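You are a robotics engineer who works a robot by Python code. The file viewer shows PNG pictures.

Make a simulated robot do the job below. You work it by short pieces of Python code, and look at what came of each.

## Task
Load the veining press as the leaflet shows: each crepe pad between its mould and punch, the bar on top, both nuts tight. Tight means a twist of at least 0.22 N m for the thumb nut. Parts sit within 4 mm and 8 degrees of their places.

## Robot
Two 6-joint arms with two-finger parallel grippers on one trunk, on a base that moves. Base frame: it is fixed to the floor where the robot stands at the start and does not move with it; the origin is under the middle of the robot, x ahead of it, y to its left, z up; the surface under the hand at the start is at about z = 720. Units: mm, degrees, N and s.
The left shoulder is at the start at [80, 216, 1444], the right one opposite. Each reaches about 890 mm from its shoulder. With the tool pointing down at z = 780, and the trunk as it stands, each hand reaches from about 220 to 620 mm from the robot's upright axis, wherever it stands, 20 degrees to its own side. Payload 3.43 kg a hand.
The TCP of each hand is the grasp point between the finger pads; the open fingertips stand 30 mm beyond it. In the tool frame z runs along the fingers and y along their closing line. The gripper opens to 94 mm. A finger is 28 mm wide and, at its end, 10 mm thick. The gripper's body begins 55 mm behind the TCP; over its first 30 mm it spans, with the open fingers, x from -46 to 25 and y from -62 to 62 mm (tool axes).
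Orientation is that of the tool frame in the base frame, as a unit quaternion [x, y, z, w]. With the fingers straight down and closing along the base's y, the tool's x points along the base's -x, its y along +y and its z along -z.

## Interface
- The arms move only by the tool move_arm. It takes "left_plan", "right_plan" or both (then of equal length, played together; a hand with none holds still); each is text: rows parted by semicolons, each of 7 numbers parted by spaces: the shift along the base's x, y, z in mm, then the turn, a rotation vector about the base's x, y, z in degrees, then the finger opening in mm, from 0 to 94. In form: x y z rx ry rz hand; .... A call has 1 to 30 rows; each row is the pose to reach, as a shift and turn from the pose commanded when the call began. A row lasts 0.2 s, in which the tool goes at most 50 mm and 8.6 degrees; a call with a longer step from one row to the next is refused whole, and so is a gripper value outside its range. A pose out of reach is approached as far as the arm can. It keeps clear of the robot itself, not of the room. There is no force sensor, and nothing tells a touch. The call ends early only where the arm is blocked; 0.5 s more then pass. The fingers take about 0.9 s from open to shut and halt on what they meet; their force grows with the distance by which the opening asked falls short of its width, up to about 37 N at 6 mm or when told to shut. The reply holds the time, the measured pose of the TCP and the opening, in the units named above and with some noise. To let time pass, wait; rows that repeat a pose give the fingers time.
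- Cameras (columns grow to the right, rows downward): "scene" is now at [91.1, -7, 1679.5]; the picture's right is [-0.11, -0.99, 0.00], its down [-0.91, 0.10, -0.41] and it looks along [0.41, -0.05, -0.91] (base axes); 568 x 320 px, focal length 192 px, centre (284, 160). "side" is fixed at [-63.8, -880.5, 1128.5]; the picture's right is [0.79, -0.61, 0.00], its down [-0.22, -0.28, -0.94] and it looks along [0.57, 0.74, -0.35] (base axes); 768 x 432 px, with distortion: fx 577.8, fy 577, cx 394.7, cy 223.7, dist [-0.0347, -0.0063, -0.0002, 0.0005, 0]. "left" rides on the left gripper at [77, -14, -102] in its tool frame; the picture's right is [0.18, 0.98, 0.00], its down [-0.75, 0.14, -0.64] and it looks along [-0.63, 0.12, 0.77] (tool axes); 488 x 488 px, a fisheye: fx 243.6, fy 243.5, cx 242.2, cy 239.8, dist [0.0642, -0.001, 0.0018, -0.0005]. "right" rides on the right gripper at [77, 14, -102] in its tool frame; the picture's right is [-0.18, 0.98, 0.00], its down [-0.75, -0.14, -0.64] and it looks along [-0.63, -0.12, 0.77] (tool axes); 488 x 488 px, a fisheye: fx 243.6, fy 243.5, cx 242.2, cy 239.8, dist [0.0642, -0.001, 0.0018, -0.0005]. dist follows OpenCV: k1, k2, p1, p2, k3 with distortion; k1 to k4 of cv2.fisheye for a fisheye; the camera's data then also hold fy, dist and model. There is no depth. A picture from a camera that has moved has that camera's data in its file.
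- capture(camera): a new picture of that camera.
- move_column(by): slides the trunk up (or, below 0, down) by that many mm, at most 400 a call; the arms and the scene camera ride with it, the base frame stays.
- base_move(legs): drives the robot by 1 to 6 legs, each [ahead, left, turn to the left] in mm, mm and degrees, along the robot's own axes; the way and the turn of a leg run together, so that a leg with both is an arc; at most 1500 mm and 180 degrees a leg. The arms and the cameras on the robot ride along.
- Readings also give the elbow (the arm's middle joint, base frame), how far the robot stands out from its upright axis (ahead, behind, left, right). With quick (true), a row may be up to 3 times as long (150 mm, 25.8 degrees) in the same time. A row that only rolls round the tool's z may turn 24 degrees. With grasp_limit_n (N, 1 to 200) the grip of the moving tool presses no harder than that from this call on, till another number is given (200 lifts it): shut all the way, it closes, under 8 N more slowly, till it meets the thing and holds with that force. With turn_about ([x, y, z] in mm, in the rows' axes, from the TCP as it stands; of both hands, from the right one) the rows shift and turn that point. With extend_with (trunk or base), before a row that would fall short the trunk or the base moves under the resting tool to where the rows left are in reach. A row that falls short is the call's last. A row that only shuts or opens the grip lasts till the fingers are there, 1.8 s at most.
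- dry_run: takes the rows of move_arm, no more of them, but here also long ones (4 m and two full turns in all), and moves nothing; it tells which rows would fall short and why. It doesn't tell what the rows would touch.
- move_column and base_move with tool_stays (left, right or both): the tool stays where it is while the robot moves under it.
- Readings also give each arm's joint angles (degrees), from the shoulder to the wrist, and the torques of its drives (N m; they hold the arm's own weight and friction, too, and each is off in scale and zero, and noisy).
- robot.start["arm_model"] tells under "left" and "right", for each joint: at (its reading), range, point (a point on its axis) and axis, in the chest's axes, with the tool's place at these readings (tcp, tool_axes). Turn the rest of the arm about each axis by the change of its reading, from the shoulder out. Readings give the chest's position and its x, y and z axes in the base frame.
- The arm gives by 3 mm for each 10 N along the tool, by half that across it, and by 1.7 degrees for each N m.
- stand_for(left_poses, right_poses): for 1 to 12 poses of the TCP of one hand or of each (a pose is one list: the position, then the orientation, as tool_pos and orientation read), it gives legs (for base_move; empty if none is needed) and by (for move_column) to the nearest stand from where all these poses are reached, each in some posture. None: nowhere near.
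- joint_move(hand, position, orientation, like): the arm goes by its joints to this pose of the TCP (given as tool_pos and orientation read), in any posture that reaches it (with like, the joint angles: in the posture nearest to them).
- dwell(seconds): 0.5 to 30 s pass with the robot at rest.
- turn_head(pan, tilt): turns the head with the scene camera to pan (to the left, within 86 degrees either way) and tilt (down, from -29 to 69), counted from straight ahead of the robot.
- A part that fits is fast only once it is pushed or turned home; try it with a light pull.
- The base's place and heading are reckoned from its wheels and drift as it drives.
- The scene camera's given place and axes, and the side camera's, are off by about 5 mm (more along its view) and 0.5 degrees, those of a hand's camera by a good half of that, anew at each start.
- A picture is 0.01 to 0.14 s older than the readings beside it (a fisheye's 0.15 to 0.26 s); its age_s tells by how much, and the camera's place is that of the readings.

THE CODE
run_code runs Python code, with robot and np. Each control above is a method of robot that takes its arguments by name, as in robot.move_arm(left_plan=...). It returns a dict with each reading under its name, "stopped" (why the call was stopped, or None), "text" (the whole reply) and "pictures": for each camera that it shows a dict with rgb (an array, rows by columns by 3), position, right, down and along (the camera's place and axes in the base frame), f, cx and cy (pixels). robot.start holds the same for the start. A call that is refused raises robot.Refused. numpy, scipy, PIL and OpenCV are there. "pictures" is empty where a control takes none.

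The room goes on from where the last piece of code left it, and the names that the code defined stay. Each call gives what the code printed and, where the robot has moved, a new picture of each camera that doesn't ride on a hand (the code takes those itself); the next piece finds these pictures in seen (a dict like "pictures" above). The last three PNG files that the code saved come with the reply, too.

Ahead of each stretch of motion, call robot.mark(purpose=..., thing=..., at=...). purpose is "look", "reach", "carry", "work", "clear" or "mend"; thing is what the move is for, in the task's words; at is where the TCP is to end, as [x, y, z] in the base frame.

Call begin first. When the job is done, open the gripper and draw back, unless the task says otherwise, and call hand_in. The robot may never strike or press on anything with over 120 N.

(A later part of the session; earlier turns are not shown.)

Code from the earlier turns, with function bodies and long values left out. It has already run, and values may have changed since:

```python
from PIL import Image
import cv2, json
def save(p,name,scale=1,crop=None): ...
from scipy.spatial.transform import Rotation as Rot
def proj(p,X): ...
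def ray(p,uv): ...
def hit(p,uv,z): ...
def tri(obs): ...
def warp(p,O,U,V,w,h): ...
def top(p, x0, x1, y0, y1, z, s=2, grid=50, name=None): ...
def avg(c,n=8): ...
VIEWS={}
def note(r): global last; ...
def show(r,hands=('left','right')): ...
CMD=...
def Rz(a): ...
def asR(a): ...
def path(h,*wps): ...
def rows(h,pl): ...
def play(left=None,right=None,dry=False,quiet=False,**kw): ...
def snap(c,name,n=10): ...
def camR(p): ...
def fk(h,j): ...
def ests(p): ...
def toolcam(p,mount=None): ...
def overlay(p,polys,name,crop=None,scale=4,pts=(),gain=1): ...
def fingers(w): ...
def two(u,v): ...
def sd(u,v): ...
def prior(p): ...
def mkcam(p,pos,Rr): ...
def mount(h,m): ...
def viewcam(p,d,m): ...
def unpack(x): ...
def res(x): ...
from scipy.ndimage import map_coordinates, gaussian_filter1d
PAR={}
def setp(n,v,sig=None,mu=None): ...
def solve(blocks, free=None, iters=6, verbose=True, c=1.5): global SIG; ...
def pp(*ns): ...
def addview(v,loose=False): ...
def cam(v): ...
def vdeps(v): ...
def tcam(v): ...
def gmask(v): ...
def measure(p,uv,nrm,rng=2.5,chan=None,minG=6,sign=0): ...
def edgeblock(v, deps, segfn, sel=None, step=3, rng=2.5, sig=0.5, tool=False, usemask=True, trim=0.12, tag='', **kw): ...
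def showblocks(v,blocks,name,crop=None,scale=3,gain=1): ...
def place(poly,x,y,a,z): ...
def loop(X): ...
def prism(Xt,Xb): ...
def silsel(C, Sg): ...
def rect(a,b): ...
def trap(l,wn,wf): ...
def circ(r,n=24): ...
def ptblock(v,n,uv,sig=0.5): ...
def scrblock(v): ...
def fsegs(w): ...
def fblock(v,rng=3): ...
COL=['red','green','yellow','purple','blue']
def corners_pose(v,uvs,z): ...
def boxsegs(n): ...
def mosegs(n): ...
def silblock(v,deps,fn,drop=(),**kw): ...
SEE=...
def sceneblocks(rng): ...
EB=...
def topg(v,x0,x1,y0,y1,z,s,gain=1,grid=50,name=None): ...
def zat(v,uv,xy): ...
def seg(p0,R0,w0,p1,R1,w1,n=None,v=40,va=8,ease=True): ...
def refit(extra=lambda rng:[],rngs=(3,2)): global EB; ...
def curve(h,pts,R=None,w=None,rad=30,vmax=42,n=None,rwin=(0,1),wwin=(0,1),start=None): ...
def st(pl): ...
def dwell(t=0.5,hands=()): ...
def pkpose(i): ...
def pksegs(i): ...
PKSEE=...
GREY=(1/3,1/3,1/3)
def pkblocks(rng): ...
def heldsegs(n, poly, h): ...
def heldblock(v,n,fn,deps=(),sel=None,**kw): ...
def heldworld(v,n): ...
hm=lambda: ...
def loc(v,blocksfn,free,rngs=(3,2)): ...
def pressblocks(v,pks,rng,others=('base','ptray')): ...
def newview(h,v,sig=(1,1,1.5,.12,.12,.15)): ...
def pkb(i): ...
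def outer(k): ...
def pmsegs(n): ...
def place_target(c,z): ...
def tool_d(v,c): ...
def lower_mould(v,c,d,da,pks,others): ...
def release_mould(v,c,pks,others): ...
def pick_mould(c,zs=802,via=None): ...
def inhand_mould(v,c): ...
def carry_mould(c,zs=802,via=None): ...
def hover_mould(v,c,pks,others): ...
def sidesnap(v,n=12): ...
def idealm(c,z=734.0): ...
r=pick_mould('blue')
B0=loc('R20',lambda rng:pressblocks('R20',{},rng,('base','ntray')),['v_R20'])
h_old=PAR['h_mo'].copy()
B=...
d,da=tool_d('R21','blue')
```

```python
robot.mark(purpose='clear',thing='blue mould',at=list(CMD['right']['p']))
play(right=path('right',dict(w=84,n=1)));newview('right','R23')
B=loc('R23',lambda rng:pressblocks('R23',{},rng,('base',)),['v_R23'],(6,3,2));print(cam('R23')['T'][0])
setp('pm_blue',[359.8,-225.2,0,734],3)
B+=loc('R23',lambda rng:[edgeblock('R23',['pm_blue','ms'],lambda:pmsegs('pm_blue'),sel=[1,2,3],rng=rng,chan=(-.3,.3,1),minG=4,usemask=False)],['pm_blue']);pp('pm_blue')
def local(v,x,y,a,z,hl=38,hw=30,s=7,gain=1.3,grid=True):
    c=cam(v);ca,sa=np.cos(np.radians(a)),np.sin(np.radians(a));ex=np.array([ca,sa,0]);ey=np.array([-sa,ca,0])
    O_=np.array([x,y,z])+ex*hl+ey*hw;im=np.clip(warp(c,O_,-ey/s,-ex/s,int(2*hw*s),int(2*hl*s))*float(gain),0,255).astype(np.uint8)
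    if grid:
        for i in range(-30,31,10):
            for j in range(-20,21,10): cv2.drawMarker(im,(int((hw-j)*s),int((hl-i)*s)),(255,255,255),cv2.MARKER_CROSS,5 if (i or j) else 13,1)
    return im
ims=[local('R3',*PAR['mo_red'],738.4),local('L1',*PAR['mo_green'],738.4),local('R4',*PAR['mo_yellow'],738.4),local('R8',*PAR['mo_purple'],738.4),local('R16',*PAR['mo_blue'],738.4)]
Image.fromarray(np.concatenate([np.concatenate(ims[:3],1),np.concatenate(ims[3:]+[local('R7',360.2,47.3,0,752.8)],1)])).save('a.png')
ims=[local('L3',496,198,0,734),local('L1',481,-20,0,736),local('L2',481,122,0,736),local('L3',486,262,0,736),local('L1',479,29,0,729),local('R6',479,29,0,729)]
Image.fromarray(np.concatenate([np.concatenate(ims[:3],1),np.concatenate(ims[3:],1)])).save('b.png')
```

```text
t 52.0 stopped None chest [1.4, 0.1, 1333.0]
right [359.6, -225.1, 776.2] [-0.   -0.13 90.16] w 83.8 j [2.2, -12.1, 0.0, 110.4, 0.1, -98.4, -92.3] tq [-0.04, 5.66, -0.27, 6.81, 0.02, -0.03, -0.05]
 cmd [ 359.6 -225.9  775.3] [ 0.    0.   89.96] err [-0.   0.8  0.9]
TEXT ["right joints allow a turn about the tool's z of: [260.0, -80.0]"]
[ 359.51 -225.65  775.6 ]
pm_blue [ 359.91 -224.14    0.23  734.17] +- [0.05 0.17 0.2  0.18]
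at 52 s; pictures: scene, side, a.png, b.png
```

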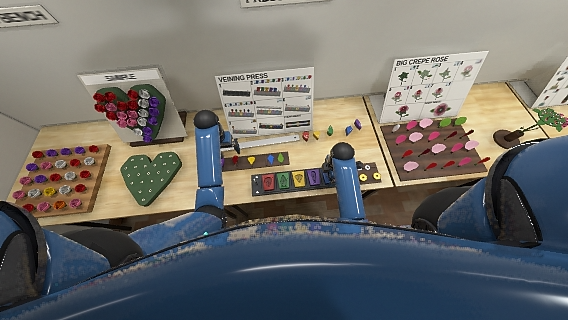

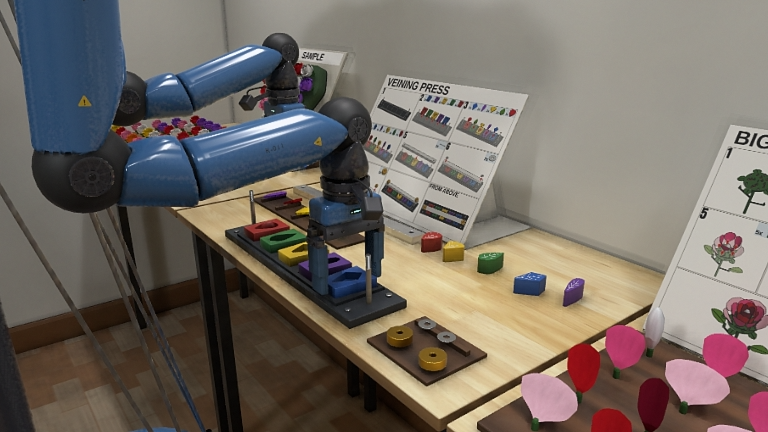

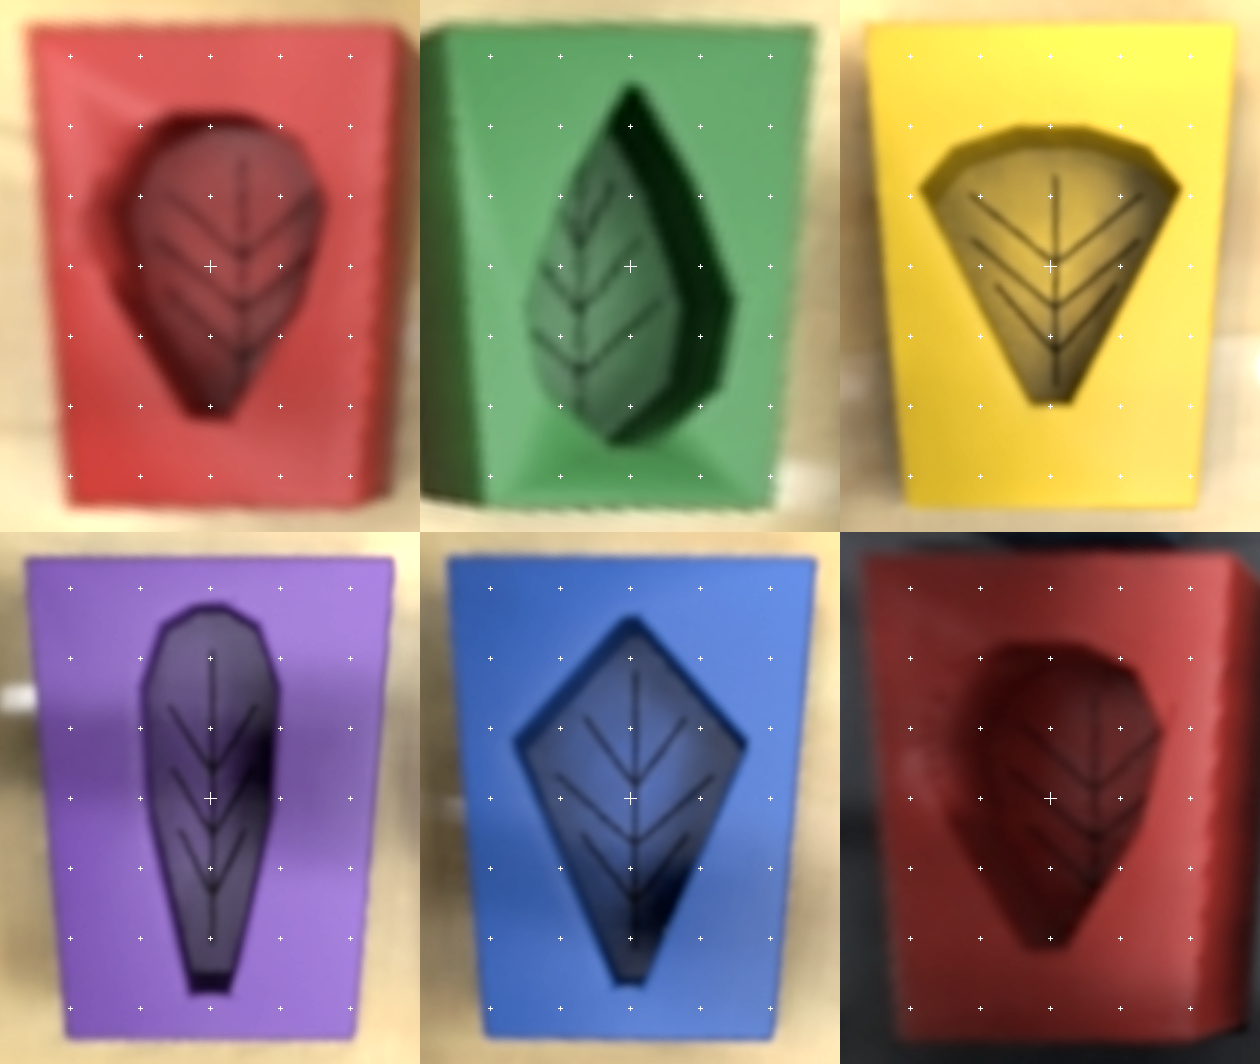

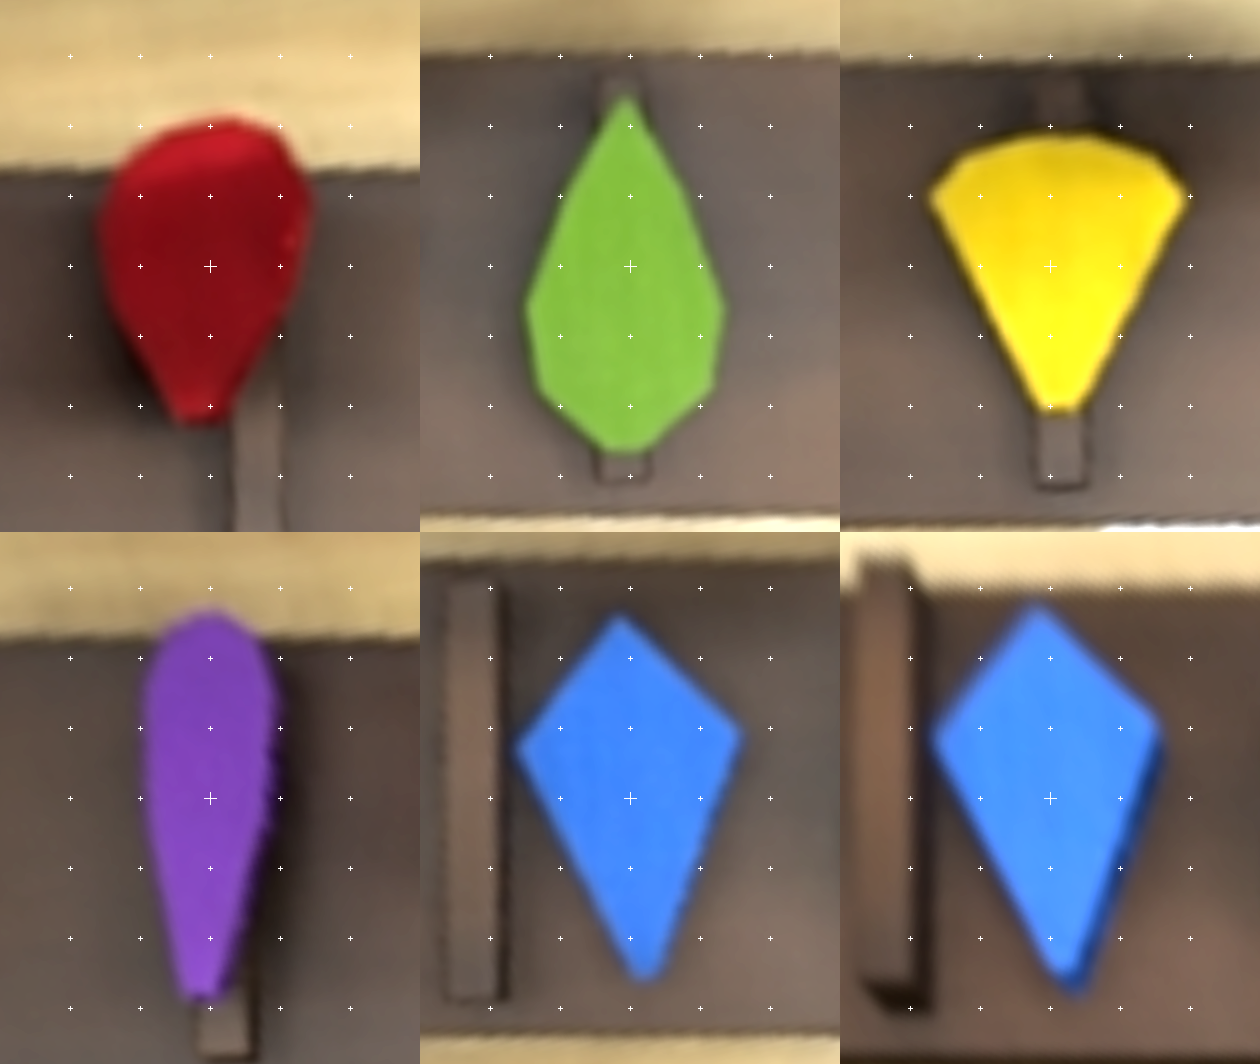

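```python
from scipy.ndimage import spline_filter
GAM=1.0
def measure(p,uv,nrm,rng=2.5,chan=None,minG=6,sign=0):
    t=np.arange(-rng-1.5,rng+1.51,0.25);S_=uv[:,None]+nrm[:,None]*t[None,:,None]
    if p.get('gam')!=GAM:
        p['spl']=[spline_filter(255*(np.asarray(p['rgb'],float)[...,k]/255)**GAM,3) for k in range(3)];p['gam']=GAM
    tg=np.stack([-nrm[:,1],nrm[:,0]],1)[:,None]
    V=np.mean([np.stack([map_coordinates(p['spl'][k],[(S_+o*tg)[...,1],(S_+o*tg)[...,0]],order=3,prefilter=False,mode='nearest') for k in range(3)],-1) for o in(-.7,0,.7)],0)
    G=gaussian_filter1d(V,2,axis=1,order=1)*4
    if chan is None: g=np.linalg.norm(G,axis=-1)
    else:
        g=G@np.array(chan,float);g=np.abs(g) if sign==0 else g*sign
    lev=np.maximum(V.max(-1).mean(1)/255,1e-3);sc=GAM*lev**((GAM-1)/GAM)
    ins=np.where(np.abs(t)<=rng+1e-6)[0];k=ins[np.argmax(g[:,ins],1)];ar=np.arange(len(uv))
    a,b,c=g[ar,k-1],g[ar,k],g[ar,k+1];ok=(b>=a)&(b>=c)&(b>minG*sc)
    off=t[k]+0.25*0.5*(a-c)/np.minimum(a-2*b+c,-1e-9)
    return uv+nrm*off[:,None],ok
import copy
PARbak=copy.deepcopy(PAR)
SEE.update({'R12':'ntray','R16':'blue base','R20':'base ntray','R9':'base ptray','R13':'base','R17':'base','R21':'base ntray','R6':'base ptray','R7':'base ptray','R11':'base ptray'})
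PKSEE.update({'R9':{1:[0],2:[0,1,2,3],3:[1,2,3]},'R13':{2:[0],3:[0,1,2,3],4:[1,2,3]},'R17':{3:[0],4:[0,1,2,3]},'R6':{1:[0,1,2,3]},'R7':{1:[0,1,2,3]},'R11':{2:[0,1,2,3]},'R16':{4:[2,3]}})
for GAM in(1.0,2.2):
    for it in range(2): FB=[fblock(v,2) for v in('L2','L3','R1','R3')];refit(lambda rng:pkblocks(rng),(2,))
    print(GAM,np.median(np.abs(np.concatenate([b[1]() for b in EB]))));pp('m_left','m_right','fing','zt','ms','base','pk','ntray','ptray','bar')
```

```text
1.0 0.2154233871148678
m_left [ 3.12 -0.03 -2.11 -0.15 -0.06  0.07] +- [0.36 0.16 0.52 0.05 0.09 0.06]
m_right [ 2.3  -0.06  0.29 -0.09 -0.    0.19] +- [0.28 0.14 0.51 0.04 0.04 0.05]
fing [13.57 30.03  0.68] +- [0.13 0.29 0.16]
zt [719.68] +- [0.56]
ms [69.33 41.59 53.33 18.72] +- [0.1  0.09 0.1  0.12]
base [359.74 -89.02  -0.02  99.03 429.75  12.17] +- [0.23 0.25 0.04 0.11 0.36 0.14]
pk [-0.01  0.   68.21 72.12 44.   56.28  5.33] +- [0.01 0.01 0.06 0.08 0.07 0.08 0.1 ]
ntray [ 359.79 -404.17    0.02   99.41  119.35    4.6 ] +- [0.28 0.28 0.07 0.15 0.15 0.17]
ptray [479.61 121.53   0.08  69.79 360.23   4.25] +- [0.34 0.39 0.05 0.12 0.47 0.17]
bar [572.72  87.29   2.67  32.16 420.5   14.75] +- [0.41 0.41 0.06 0.11 0.81 0.48]
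2.2 0.19951566052850503
m_left [ 2.92 -0.06 -2.29 -0.17 -0.03  0.09] +- [0.36 0.16 0.52 0.05 0.09 0.06]
m_right [ 2.01  0.17 -0.08  0.    0.15  0.22] +- [0.28 0.15 0.51 0.04 0.04 0.05]
fing [13.79 30.03  0.37] +- [0.13 0.29 0.16]
zt [718.97] +- [0.56]
ms [69.83 41.72 53.55 19.2 ] +- [0.1  0.09 0.1  0.12]
base [359.62 -89.01  -0.04  99.72 430.38  12.73] +- [0.23 0.25 0.04 0.11 0.36 0.14]
pk [ 0.   -0.   68.19 72.58 44.18 56.56  5.49] +- [0.01 0.01 0.06 0.08 0.07 0.08 0.1 ]
ntray [ 359.53 -404.38   -0.05   99.76  119.91    5.54] +- [0.28 0.28 0.07 0.15 0.15 0.17]
ptray [479.77 121.58   0.03  70.21 360.86   5.19] +- [0.34 0.39 0.05 0.12 0.47 0.17]
bar [573.01  87.68   2.57  31.3  420.2   15.44] +- [0.41 0.42 0.06 0.11 0.82 0.48]
at 52 s; pictures: none, as the robot has not moved
```

```python
HALF={'yellow':[(-20,3),(11,18.7),(17,14.3),(20.2,5)],'purple':[(-28,3),(-2,9),(15.5,10),(25,7),(28,2)],'blue':[(-27,2.2),(7.7,16.8),(26,0.6)],'green':[(-26,2.5),(-17.5,12.7),(-5,14.8),(10,9.5),(26.5,0.5)],'red':[(-22,3),(-7,13),(8.5,16.7),(18,12),(22.2,5)]}
def full(h):
    h=np.reshape(h,(-1,2));return np.concatenate([h*[1,-1],h[::-1]])
def inset(q,c):
    e=np.roll(q,-1,0)-q;e/=np.linalg.norm(e,axis=1,keepdims=True);n=np.stack([-e[:,1],e[:,0]],1);n0=np.roll(n,1,0)
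    return q+c*(n+n0)/(1+(n*n0).sum(1))[:,None]
for c in COL: setp('cv_'+c,HALF[c],1.5)
def cavsegs(c,n):
    q=PAR[n];z=(q[3] if len(q)>3 else PAR['zt'][0])+PAR['ms'][3];return loop(place(full(PAR['cv_'+c]),q[0],q[1],q[2],z))
CV={'yellow':[('R4','mo_yellow'),('R3','mo_yellow')],'purple':[('R8','mo_purple')],'blue':[('R16','mo_blue'),('R3','mo_blue')],'green':[('L1','mo_green'),('R8','mo_green_g')],'red':[('R3','mo_red'),('R4','mo_red_g')]}
setp('mo_green_g',[491.2,-152.4,9.3])
for n,v in(('mo_green_g','R8'),('mo_red_g','R4')): loc(v,lambda rng:[silblock(v,[n],lambda:mosegs(n),rng=rng,minG=10)],[n]);pp(n)
ims=[]
for c in COL:
    B=loc(None,lambda rng:[edgeblock(v,['cv_'+c],lambda n=n:cavsegs(c,n),rng=rng,step=1.5,chan=GREY,sign=-1,minG=3,usemask=False,trim=.15) for v,n in CV[c]],['cv_'+c],(2.5,1.5,1.5));pp('cv_'+c)
    v,n=CV[c][0];u=proj(cam(v),cavsegs(c,n)[:,0].mean(0)).astype(int);x0=max(u[0]-70,0);y0=max(u[1]-50,0)
    ims.append(showblocks(v,B,None,(x0,y0,x0+140,y0+100),4.5,1.3))
Image.fromarray(np.concatenate([np.concatenate(ims[:2],1),np.concatenate(ims[2:4],1),np.concatenate([ims[4],ims[4]*0],1)])).save('a.png')
```

```text
mo_green_g [ 491.15 -152.25    9.31] +- [0.13 0.05 0.16]
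mo_red_g [ 485.94 -381.8     2.31] +- [0.11 0.05 0.17]
cv_red [-22.49   2.94  -5.17  13.74   9.45  17.24  19.11  12.51  22.57   4.95] +- [0.11 0.16 0.53 0.26 0.36 0.13 0.31 0.3  0.09 0.48]
cv_green [-25.97   2.58 -18.17  12.87  -4.94  15.3   11.33   9.62  26.24   1.24] +- [0.13 0.31 0.26 0.19 0.39 0.11 0.83 0.39 0.2  0.19]
cv_yellow [-20.3    3.16  11.24  19.38  17.46  14.18  20.45   5.01] +- [0.07 0.07 0.13 0.07 0.18 0.26 0.06 0.4 ]
cv_purple [-28.33   3.24  -2.7    9.18  16.    10.34  25.19   7.28  28.2    2.05] +- [0.08 0.07 0.59 0.11 0.36 0.07 0.23 0.17 0.1  0.34]
cv_blue [-27.16   2.13   8.03  17.42  26.27   1.21] +- [0.09 0.09 0.1  0.07 0.14 0.16]
at 52 s; pictures: a.png
```

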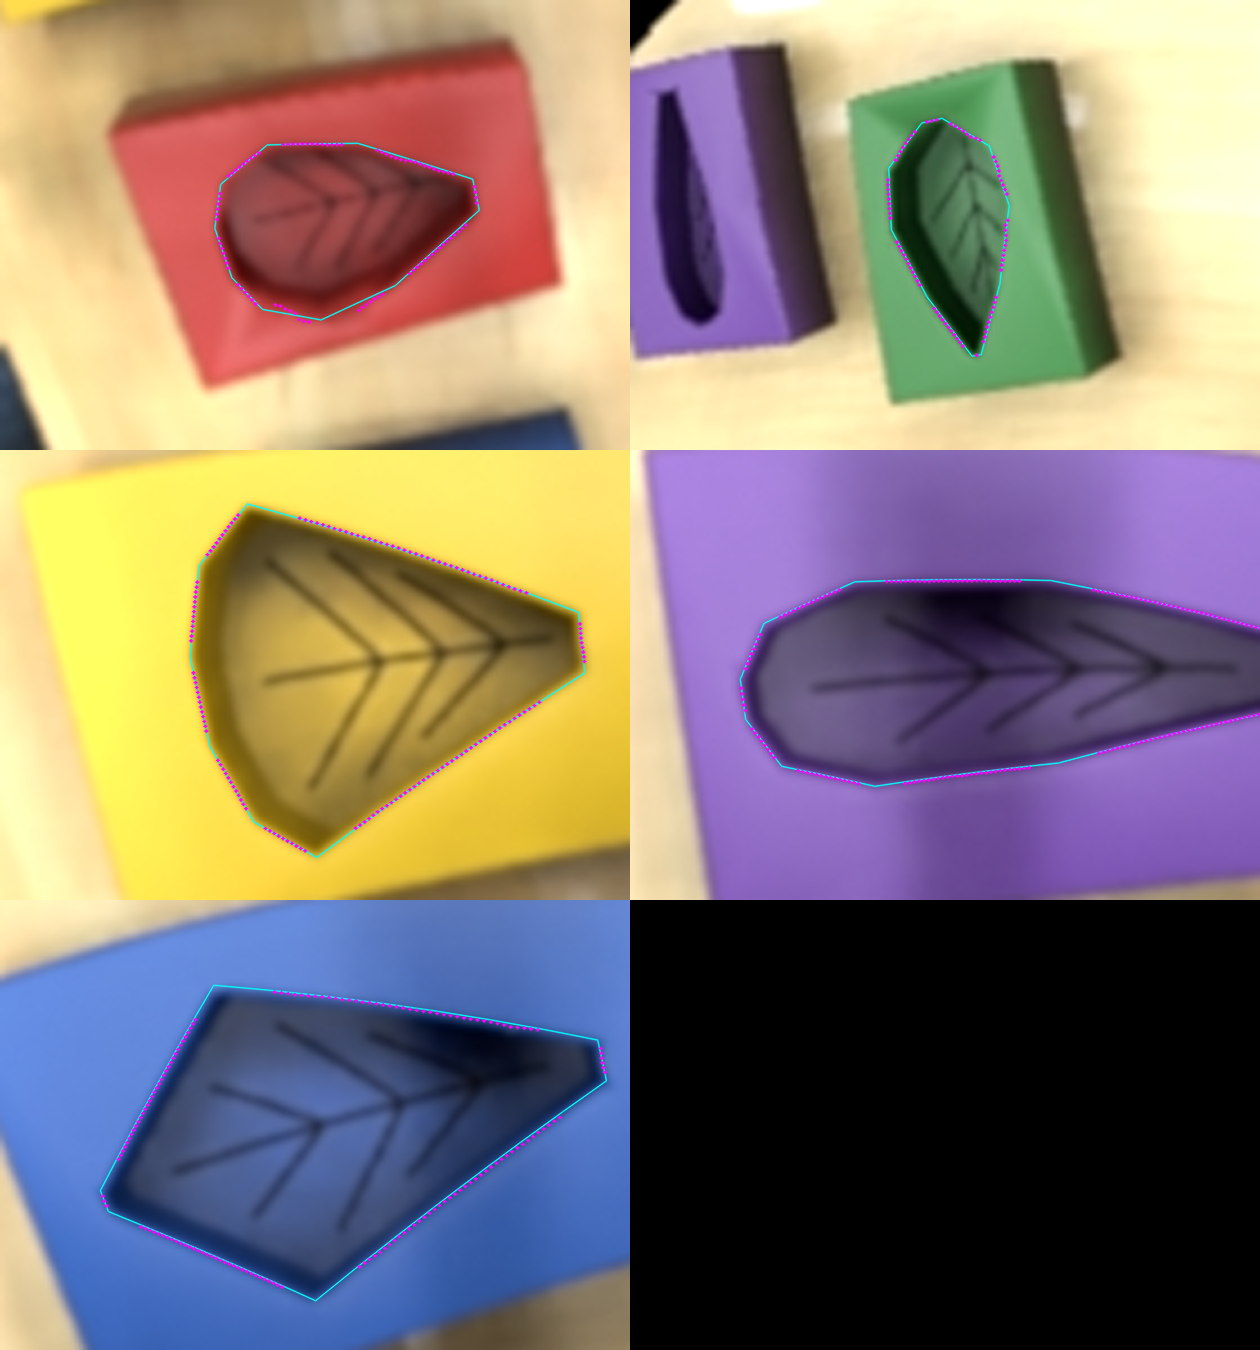

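```python
def pose6(q): return Rz(q[3])*Rot.from_rotvec([q[4],q[5],0],degrees=True)
def objsegs(q,poly,h):
    Ro=pose6(q);return prism(Ro.apply(place(poly,0,0,0,h))+q[:3],Ro.apply(place(poly,0,0,0,0))+q[:3])
def padpoly(c): return inset(full(PAR['cv_'+c]),PAR['cl_'+c][0])
def padsegs(c): return objsegs(PAR['pd_'+c],padpoly(c),PAR['pth'][0])
setp('pth',[5],2)
for c in COL: setp('cl_'+c,[0.7],1)
setp('pd_red',[495.5,197,730,0,-22,0],[5,5,5,9,20,5]);setp('pd_green',[480,-19.3,731,0,0,0],[5,5,5,9,3,1]);setp('pd_yellow',[480,121,731,0,0,0],[5,5,5,9,3,1]);setp('pd_purple',[485,261.5,731,0,0,0],[5,5,5,9,20,3]);setp('pd_blue',[479,28.7,724.3,4,0,0],[5,5,5,9,1,1])
PV={'red':['L0','L1','L2','L3','D'],'purple':['L0','L1','L2','L3','D'],'yellow':['L0','L1','L2','L3','D'],'green':['L0','L1','L2','L3','D','R5','R6','R7'],'blue':['L0','L1','L2','L3','R5','R6','R7']}
PCH={'red':(1,-1,0),'green':(-.6,1,-.4),'yellow':(.5,.5,-1),'purple':(0,-1,1),'blue':(-1,0,1)}
def padblocks(rng): return [silblock(v,['pd_'+c,'cl_'+c,'pth'],lambda c=c:padsegs(c),rng=rng,step=1.5,minG=4,chan=PCH[c],trim=.15,tag=c) for c in COL for v in PV[c]]
free=['pth']+['pd_'+c for c in COL]+['cl_'+c for c in COL]
B=loc(None,padblocks,free,(3,2.5,2,1.5,1.5));pp(*free)
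def crop_at(v,X,blocks,hw=45,hh=35,s=5,gain=1.3):
    u=np.round(proj(cam(v),X)).astype(int);H,W=VIEWS[v]['rgb'].shape[:2];x0=int(np.clip(u[0]-hw,0,W-2*hw));y0=int(np.clip(u[1]-hh,0,H-2*hh))
    return showblocks(v,blocks,None,(x0,y0,x0+2*hw,y0+2*hh),s,gain)
def grid(ims,n,name):
    ims=list(ims)
    while len(ims)%n: ims.append(ims[0]*0)
    Image.fromarray(np.concatenate([np.concatenate(ims[i:i+n],1) for i in range(0,len(ims),n)])).save(name)
grid([crop_at(v,PAR['pd_'+c][:3],B,27,27,6) for c in ('red','purple','yellow') for v in('L1','L2','L3','D')],4,'a.png')
grid([crop_at(v,PAR['pd_'+c][:3],B,32,32,5) for c in ('green','blue') for v in('L1','L2','R6','D')],4,'b.png')
```

```text
pth [0.29] +- [0.12]
pd_red [496.32 199.45 734.28  -3.38 -17.49   1.46] +- [0.1  0.07 0.17 0.49 0.51 0.59]
pd_green [479.56 -18.94 737.44  -0.01   0.38   0.11] +- [0.06 0.02 0.09 0.14 0.34 0.21]
pd_yellow [479.69 121.1  736.97   0.23   0.32  -0.28] +- [0.06 0.04 0.12 0.31 0.51 0.54]
pd_purple [485.18 262.55 737.14  -1.77  -2.48   0.26] +- [0.11 0.09 0.15 0.36 1.   0.49]
pd_blue [479.34  28.75 729.37   4.05  -0.02  -0.07] +- [0.05 0.03 0.09 0.15 0.32 0.25]
cl_red [0.87] +- [0.07]
cl_green [1.46] +- [0.03]
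cl_yellow [1.42] +- [0.04]
cl_purple [1.34] +- [0.07]
cl_blue [1.55] +- [0.03]
at 52 s; pictures: a.png, b.png
```

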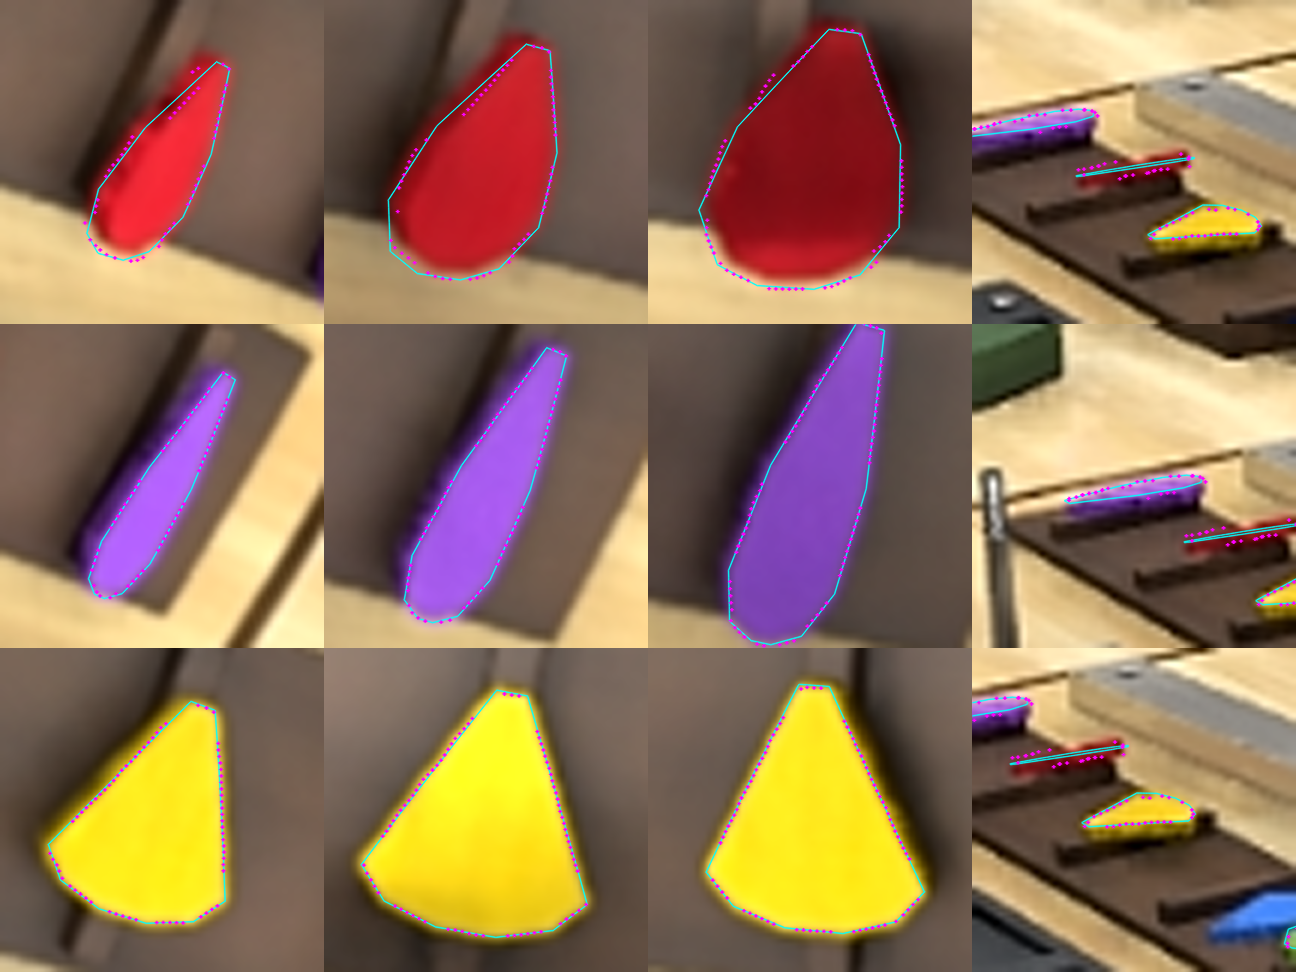

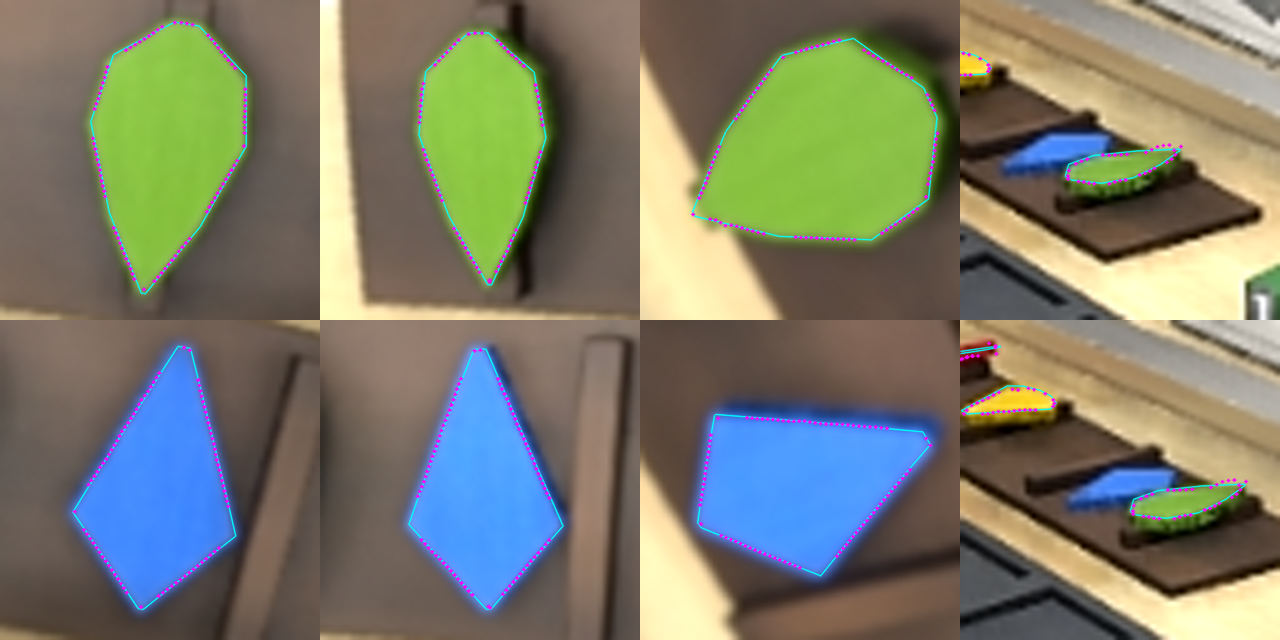

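```python
# pads are now described by their TOP face pose
def topsegs(q,poly): return loop(pose6(q).apply(place(poly,0,0,0,0))+q[:3])
for c in COL:
    q=PAR['pd_'+c].copy();q[2]+=0.3;q[5]=0;setp('pd_'+c,q,[5,5,5,9,20 if c in('red','purple') else 1,1]);setp('cl_'+c,[1.2],1)
PV['red']=['L0','L1','L2','L3']
def padblocks(rng): return [edgeblock(v,['pd_'+c,'cl_'+c],lambda c=c:topsegs(PAR['pd_'+c],padpoly(c)),rng=rng,step=1.5,minG=4,trim=.15,tag=c) for c in COL for v in PV[c] if v!='D']
free=['pd_'+c for c in COL]+['cl_'+c for c in COL]
B=loc(None,padblocks,free,(2,1.5,1.5));pp(*free)
setp('rails',[480,-19,70,7,60,8],[2,3,2,1,3,2])
def railsegs(i):
    x,y,pt,w,l,h=PAR['rails'];z=PAR['zt'][0]+PAR['ptray'][5];q=rect(l,w);return prism(place(q,x,y+pt*i,0,z+h),place(q,x,y+pt*i,0,z))
B2=loc(None,lambda rng:[edgeblock(v,['rails'],lambda i=i:railsegs(i),sel=sel,rng=rng,step=1.5,minG=2,chan=GREY,sign=1,trim=.1) for v,i,sel in [('L0',1,[0,1,2,3]),('L1',1,[0,1,2,3]),('L2',1,[0,1,2,3]),('L3',1,[0,1,2,3]),('R6',1,[0,1,2,3]),('L3',3,[3]),('L2',3,[3]),('L3',4,[3]),('L2',2,[3])]],['rails'],(2,1.5,1.5));pp('rails')
RB=[(None,None,dict(v=v,m=[],segfn=lambda i=i:railsegs(i),sel=[0,1,2,3],tool=False)) for v in('L1','L2','L3','D') for i in range(5)]
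RB+=[(None,None,dict(v='D',m=[],segfn=lambda c=c:topsegs(PAR['pd_'+c],padpoly(c)),sel=None,tool=False)) for c in COL]
grid([crop_at(v,PAR['pd_'+c][:3]-[8,0,0],B+RB,32,32,5,1.6) for c in ('red','purple','blue') for v in('L1','L2','L3','D')],4,'a.png')
```

```text
pd_red [495.8  199.52 734.33  -3.96 -15.75   0.81] +- [0.1  0.07 0.16 0.48 0.51 0.54]
pd_green [479.55 -18.94 737.74  -0.16   0.19   0.04] +- [0.06 0.03 0.07 0.16 0.33 0.2 ]
pd_yellow [479.67 121.09 737.24   0.28   0.6   -0.38] +- [0.06 0.04 0.12 0.32 0.48 0.58]
pd_purple [485.16 262.59 737.34  -2.06  -1.39  -0.17] +- [0.12 0.09 0.15 0.35 1.   0.49]
pd_blue [479.36  28.74 729.57   4.06   0.    -0.19] +- [0.06 0.03 0.06 0.15 0.31 0.22]
cl_red [1.2] +- [0.07]
cl_green [1.33] +- [0.03]
cl_yellow [1.34] +- [0.04]
cl_purple [1.3] +- [0.08]
cl_blue [1.47] +- [0.03]
rails [479.75 -19.04  69.98   6.64  58.29   7.92] +- [0.09 1.66 1.66 0.06 0.18 0.06]
at 52 s; pictures: a.png
```

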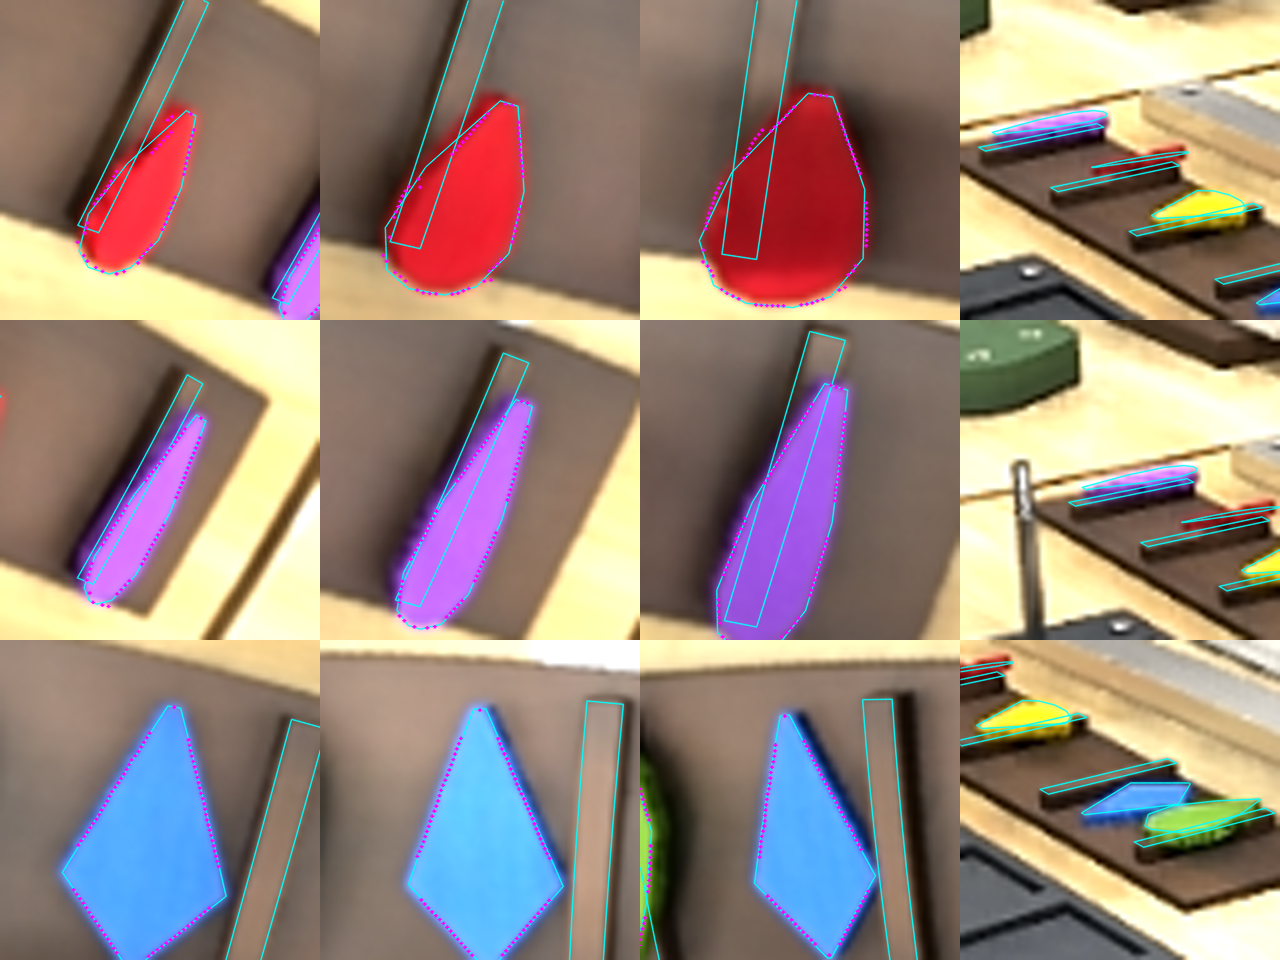

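```python
TH=5.4
def pose6(q): return Rot.from_rotvec([q[4],q[5],0],degrees=True)*Rz(q[3])
def padprism(q,c,th=TH):
    Ro=pose6(q);poly=padpoly(c);return prism(Ro.apply(place(poly,0,0,0,0))+q[:3],Ro.apply(place(poly,0,0,0,-th))+q[:3])
def redcon():
    q=PAR['pd_red'];S_=padprism(q,'red');n=len(S_)//3;zt=PAR['zt'][0]+PAR['ptray'][5];nn=pose6(q).apply([0,0,1])
    return np.array([S_[n:2*n,0,2].min()-zt,(np.array([495,191+3.4,zt+7.95])-q[:3])@nn+TH])/0.15
setp('cl_red',[1.2],0.2)
for con in(0,1):
    setp('pd_red',[495.8,199.6,735.6,-4,-25,0],[5,5,5,9,20,.5])
    GAM=1.0
    B=loc(None,lambda rng:[silblock(v,['pd_red','cl_red'],lambda:padprism(PAR['pd_red'],'red'),rng=rng,step=1.5,minG=4,chan=(1,-1,0),trim=.15) for v in['L0','L1','L2','L3','D']]+([(['pd_red'],redcon,{})] if con else []),['pd_red','cl_red'],(2,1.5,1.5));pp('pd_red','cl_red');print(redcon()*.15)
GAM=2.2
RB=[(None,None,dict(v=v,m=[],segfn=lambda:padprism(PAR['pd_red'],'red'),sel=range(10),tool=False)) for v in('L1','L2','L3','D')]
grid([crop_at(v,PAR['pd_red'][:3],b,28,28,6,1.6) for b in (B+RB,[]) for v in('L1','L2','L3','D')],4,'a.png')
```

```text
pd_red [494.84 200.6  735.75  -2.14 -23.87   0.32] +- [0.09 0.07 0.14 0.47 0.44 0.35]
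cl_red [1.67] +- [0.06]
[ 0.49 -0.44]
pd_red [494.93 200.69 735.51  -1.77 -24.07   0.56] +- [0.08 0.06 0.1  0.45 0.39 0.33]
cl_red [1.63] +- [0.05]
[ 0.12 -0.27]
at 52 s; pictures: a.png
```

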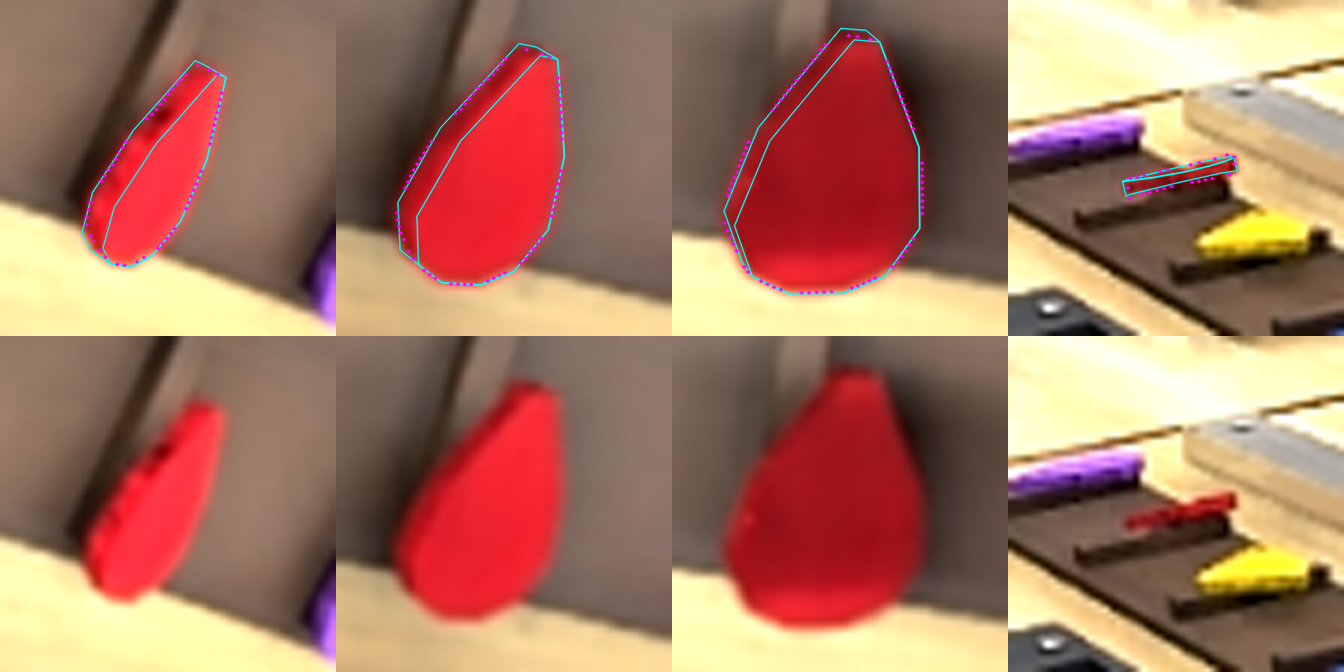

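```python
setp('cl_red',[1.3],.1)
REL={'red':('R7',{1:[0,1,2,3]},('base','ptray')),'green':('R11',{2:[0,1,2,3]},('base','ptray')),'yellow':('R15',{3:[0,1,2,3]},('base',)),'purple':('R19',{4:[0,1,2,3]},('base',)),'blue':('R23',{},('base',))}
def mtop(v,c,rng,sel=(0,1,2,3),cav=None,**kw):
    n='pm_'+c;B=[edgeblock(v,[n],lambda:pmsegs(n),sel=sel,rng=rng,minG=4,step=2.5,tag=c,**kw)] if len(sel) else []
    if cav is None or len(cav): B+=[edgeblock(v,[n],lambda:cavsegs(c,n),sel=cav,rng=rng,step=2,chan=GREY,sign=-1,minG=3,trim=.15,tag=c,**kw)]
    return B
for c,(v,pks,oth) in REL.items():
    B=loc(v,lambda rng:pressblocks(v,pks,rng,oth)+mtop(v,c,rng,sel=(1,2,3),usemask=False),['v_'+v,'pm_'+c],(3,2,2));pp('pm_'+c);print(pkpose(COL.index(c))[0],cam(v)['T'][0])
def grasp_pose(q,depth,yaw=-90):
    Ro=pose6(q);return q[:3]+Ro.apply([0,0,30-depth]),Ro*Rz(yaw)
gp,gR=grasp_pose(PAR['pd_red'],3.9-12);print(gp,gR.as_rotvec(degrees=True))
lp=curve('left',[gp+gR.apply([0,0,40]),gp],R=gR,w=54,rwin=(0,0.9))
p0=CMD['right']['p']
rp=curve('right',[[p0[0],p0[1]+0,806],[450,-232,820],[480,-470,840]],rad=22,n=len(lp))
print(len(lp));print(np.array([p[0] for p in rp]))
play(lp,rp,dry=True)
print(robot.dry_run(left_plan='%f %f %f 0 0 -90 60'%(360-495,-225-215,790-845))['text'])
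```

```text
pm_red [360.1   48.91  -0.18 731.87] +- [0.08 0.1  0.17 0.19]
[359.71  47.37 731.7 ] [359.31  48.55 769.98]
pm_green [360.02 -19.2    0.09 731.76] +- [0.07 0.1  0.15 0.19]
[359.66 -20.82 731.7 ] [359.06 -18.49 769.23]
pm_yellow [359.93 -88.85  -0.05 732.12] +- [0.09 0.11 0.17 0.2 ]
[359.62 -89.01 731.7 ] [359.45 -90.59 769.97]
pm_purple [ 360.28 -156.58   -0.3   731.59] +- [0.1  0.11 0.15 0.21]
[ 359.58 -157.2   731.7 ] [ 359.82 -157.51  772.  ]
pm_blue [ 359.75 -223.33    0.02  731.72] +- [0.12 0.13 0.17 0.29]
[ 359.53 -225.39  731.7 ] [ 359.18 -225.87  775.36]
[495.29 216.23 770.29] [-19.11 -18.82 -90.29]
16
[[ 359.61 -225.91  781.59]
 [ 363.71 -226.19  797.63]
 [ 386.39 -227.71  809.96]
 [ 412.39 -229.47  814.18]
 [ 437.99 -233.25  818.27]
 [ 452.16 -254.33  821.78]
 [ 456.09 -280.33  824.06]
 [ 459.38 -306.44  826.26]
 [ 462.67 -332.55  828.45]
 [ 465.96 -358.66  830.64]
 [ 469.26 -384.76  832.84]
 [ 472.55 -410.87  835.03]
 [ 475.84 -436.98  837.23]
 [ 478.39 -457.22  838.93]
 [ 479.66 -467.33  839.78]
 [ 480.   -470.    840.  ]]
every row is in reach
left hand would fall short: row 1 (row 1: the arm would meet the other arm; short by 80.0 mm and 15.0 degrees; no clear posture reaches the last pose from here; it does with the base -71.0 mm ahead and -71.0 to the left; with extend_with the robot looks for a place from which the rows are in reach)
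at 52 s; pictures: scene, side
```

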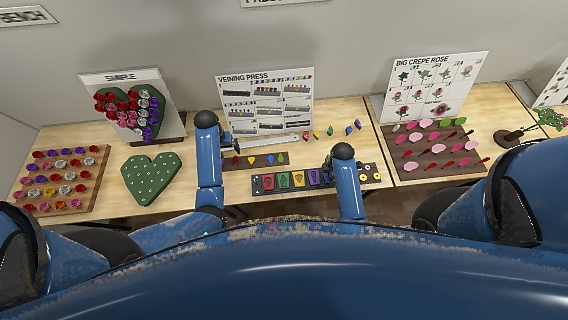

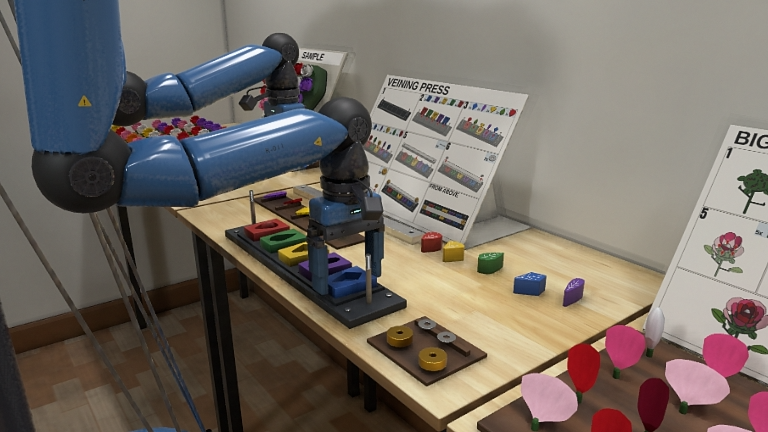

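```python
robot.mark(purpose='reach',thing='red crepe pad',at=list(gp))
r=play(lp,rp);dwell(0.5,['left'])
p=newview('left','L4');newview('right','R24');save(p,'a.png',2);save(VIEWS['R24'],'b.png',2)
c=CMD['left'];rv=(Rz(-90)*c['R'].inv()).as_rotvec(degrees=True)
print(robot.dry_run(left_plan='%f %f %f %f %f %f 60'%(*(np.array([360,-225,790])-c['p']),*rv))['text'])
```

```text
t 55.7 stopped None chest [1.6, 0.0, 1333.0]
left [495.5, 216.5, 770.0] [-19.03 -18.77 -90.27] w 54.2 j [11.4, 11.3, 0.0, 80.3, 23.7, -96.6, -101.4] tq [1.07, 13.02, 0.37, 5.68, 0.7, 0.01, -0.14]
right [478.5, -470.2, 837.9] [-0.   -0.13 90.16] w 83.8 j [32.6, 19.6, 0.0, 84.1, 0.1, -103.8, -122.7] tq [-0.13, 15.47, -0.24, 6.68, -0.02, 0.09, -0.02]
 cmd [495.3 216.2 770.3] [-19.11 -18.82 -90.29] err [ 0.2  0.3 -0.3]
 cmd [ 480. -470.  840.] [ 0.    0.   89.96] err [-1.5 -0.2 -2.1]
TEXT ["left joints allow a turn about the tool's z of: [70.0, -270.0]", "right joints allow a turn about the tool's z of: [290.0, -50.0]"]
t 56.2 stopped None chest [1.5, 0.0, 1333.0]
left [495.6, 216.4, 769.9] [-19.03 -18.77 -90.27] w 54.2 j [11.4, 11.3, 0.0, 80.3, 23.7, -96.6, -101.4] tq [1.25, 12.49, 0.35, 6.16, 0.72, -0.13, -0.16]
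left hand would fall short: row 1 (row 1: the arm would meet the robot's body; short by 6.0 mm and 0.0 degrees; no clear posture reaches the last pose from here; it does with the base -71.0 mm ahead and -71.0 to the left; it does with the tool turned by [-15.0, 0.0, 0.0] degrees about the base axes; with extend_with the robot looks for a place from which the rows are in reach)
at 56 s; pictures: scene, side, a.png, b.png
```

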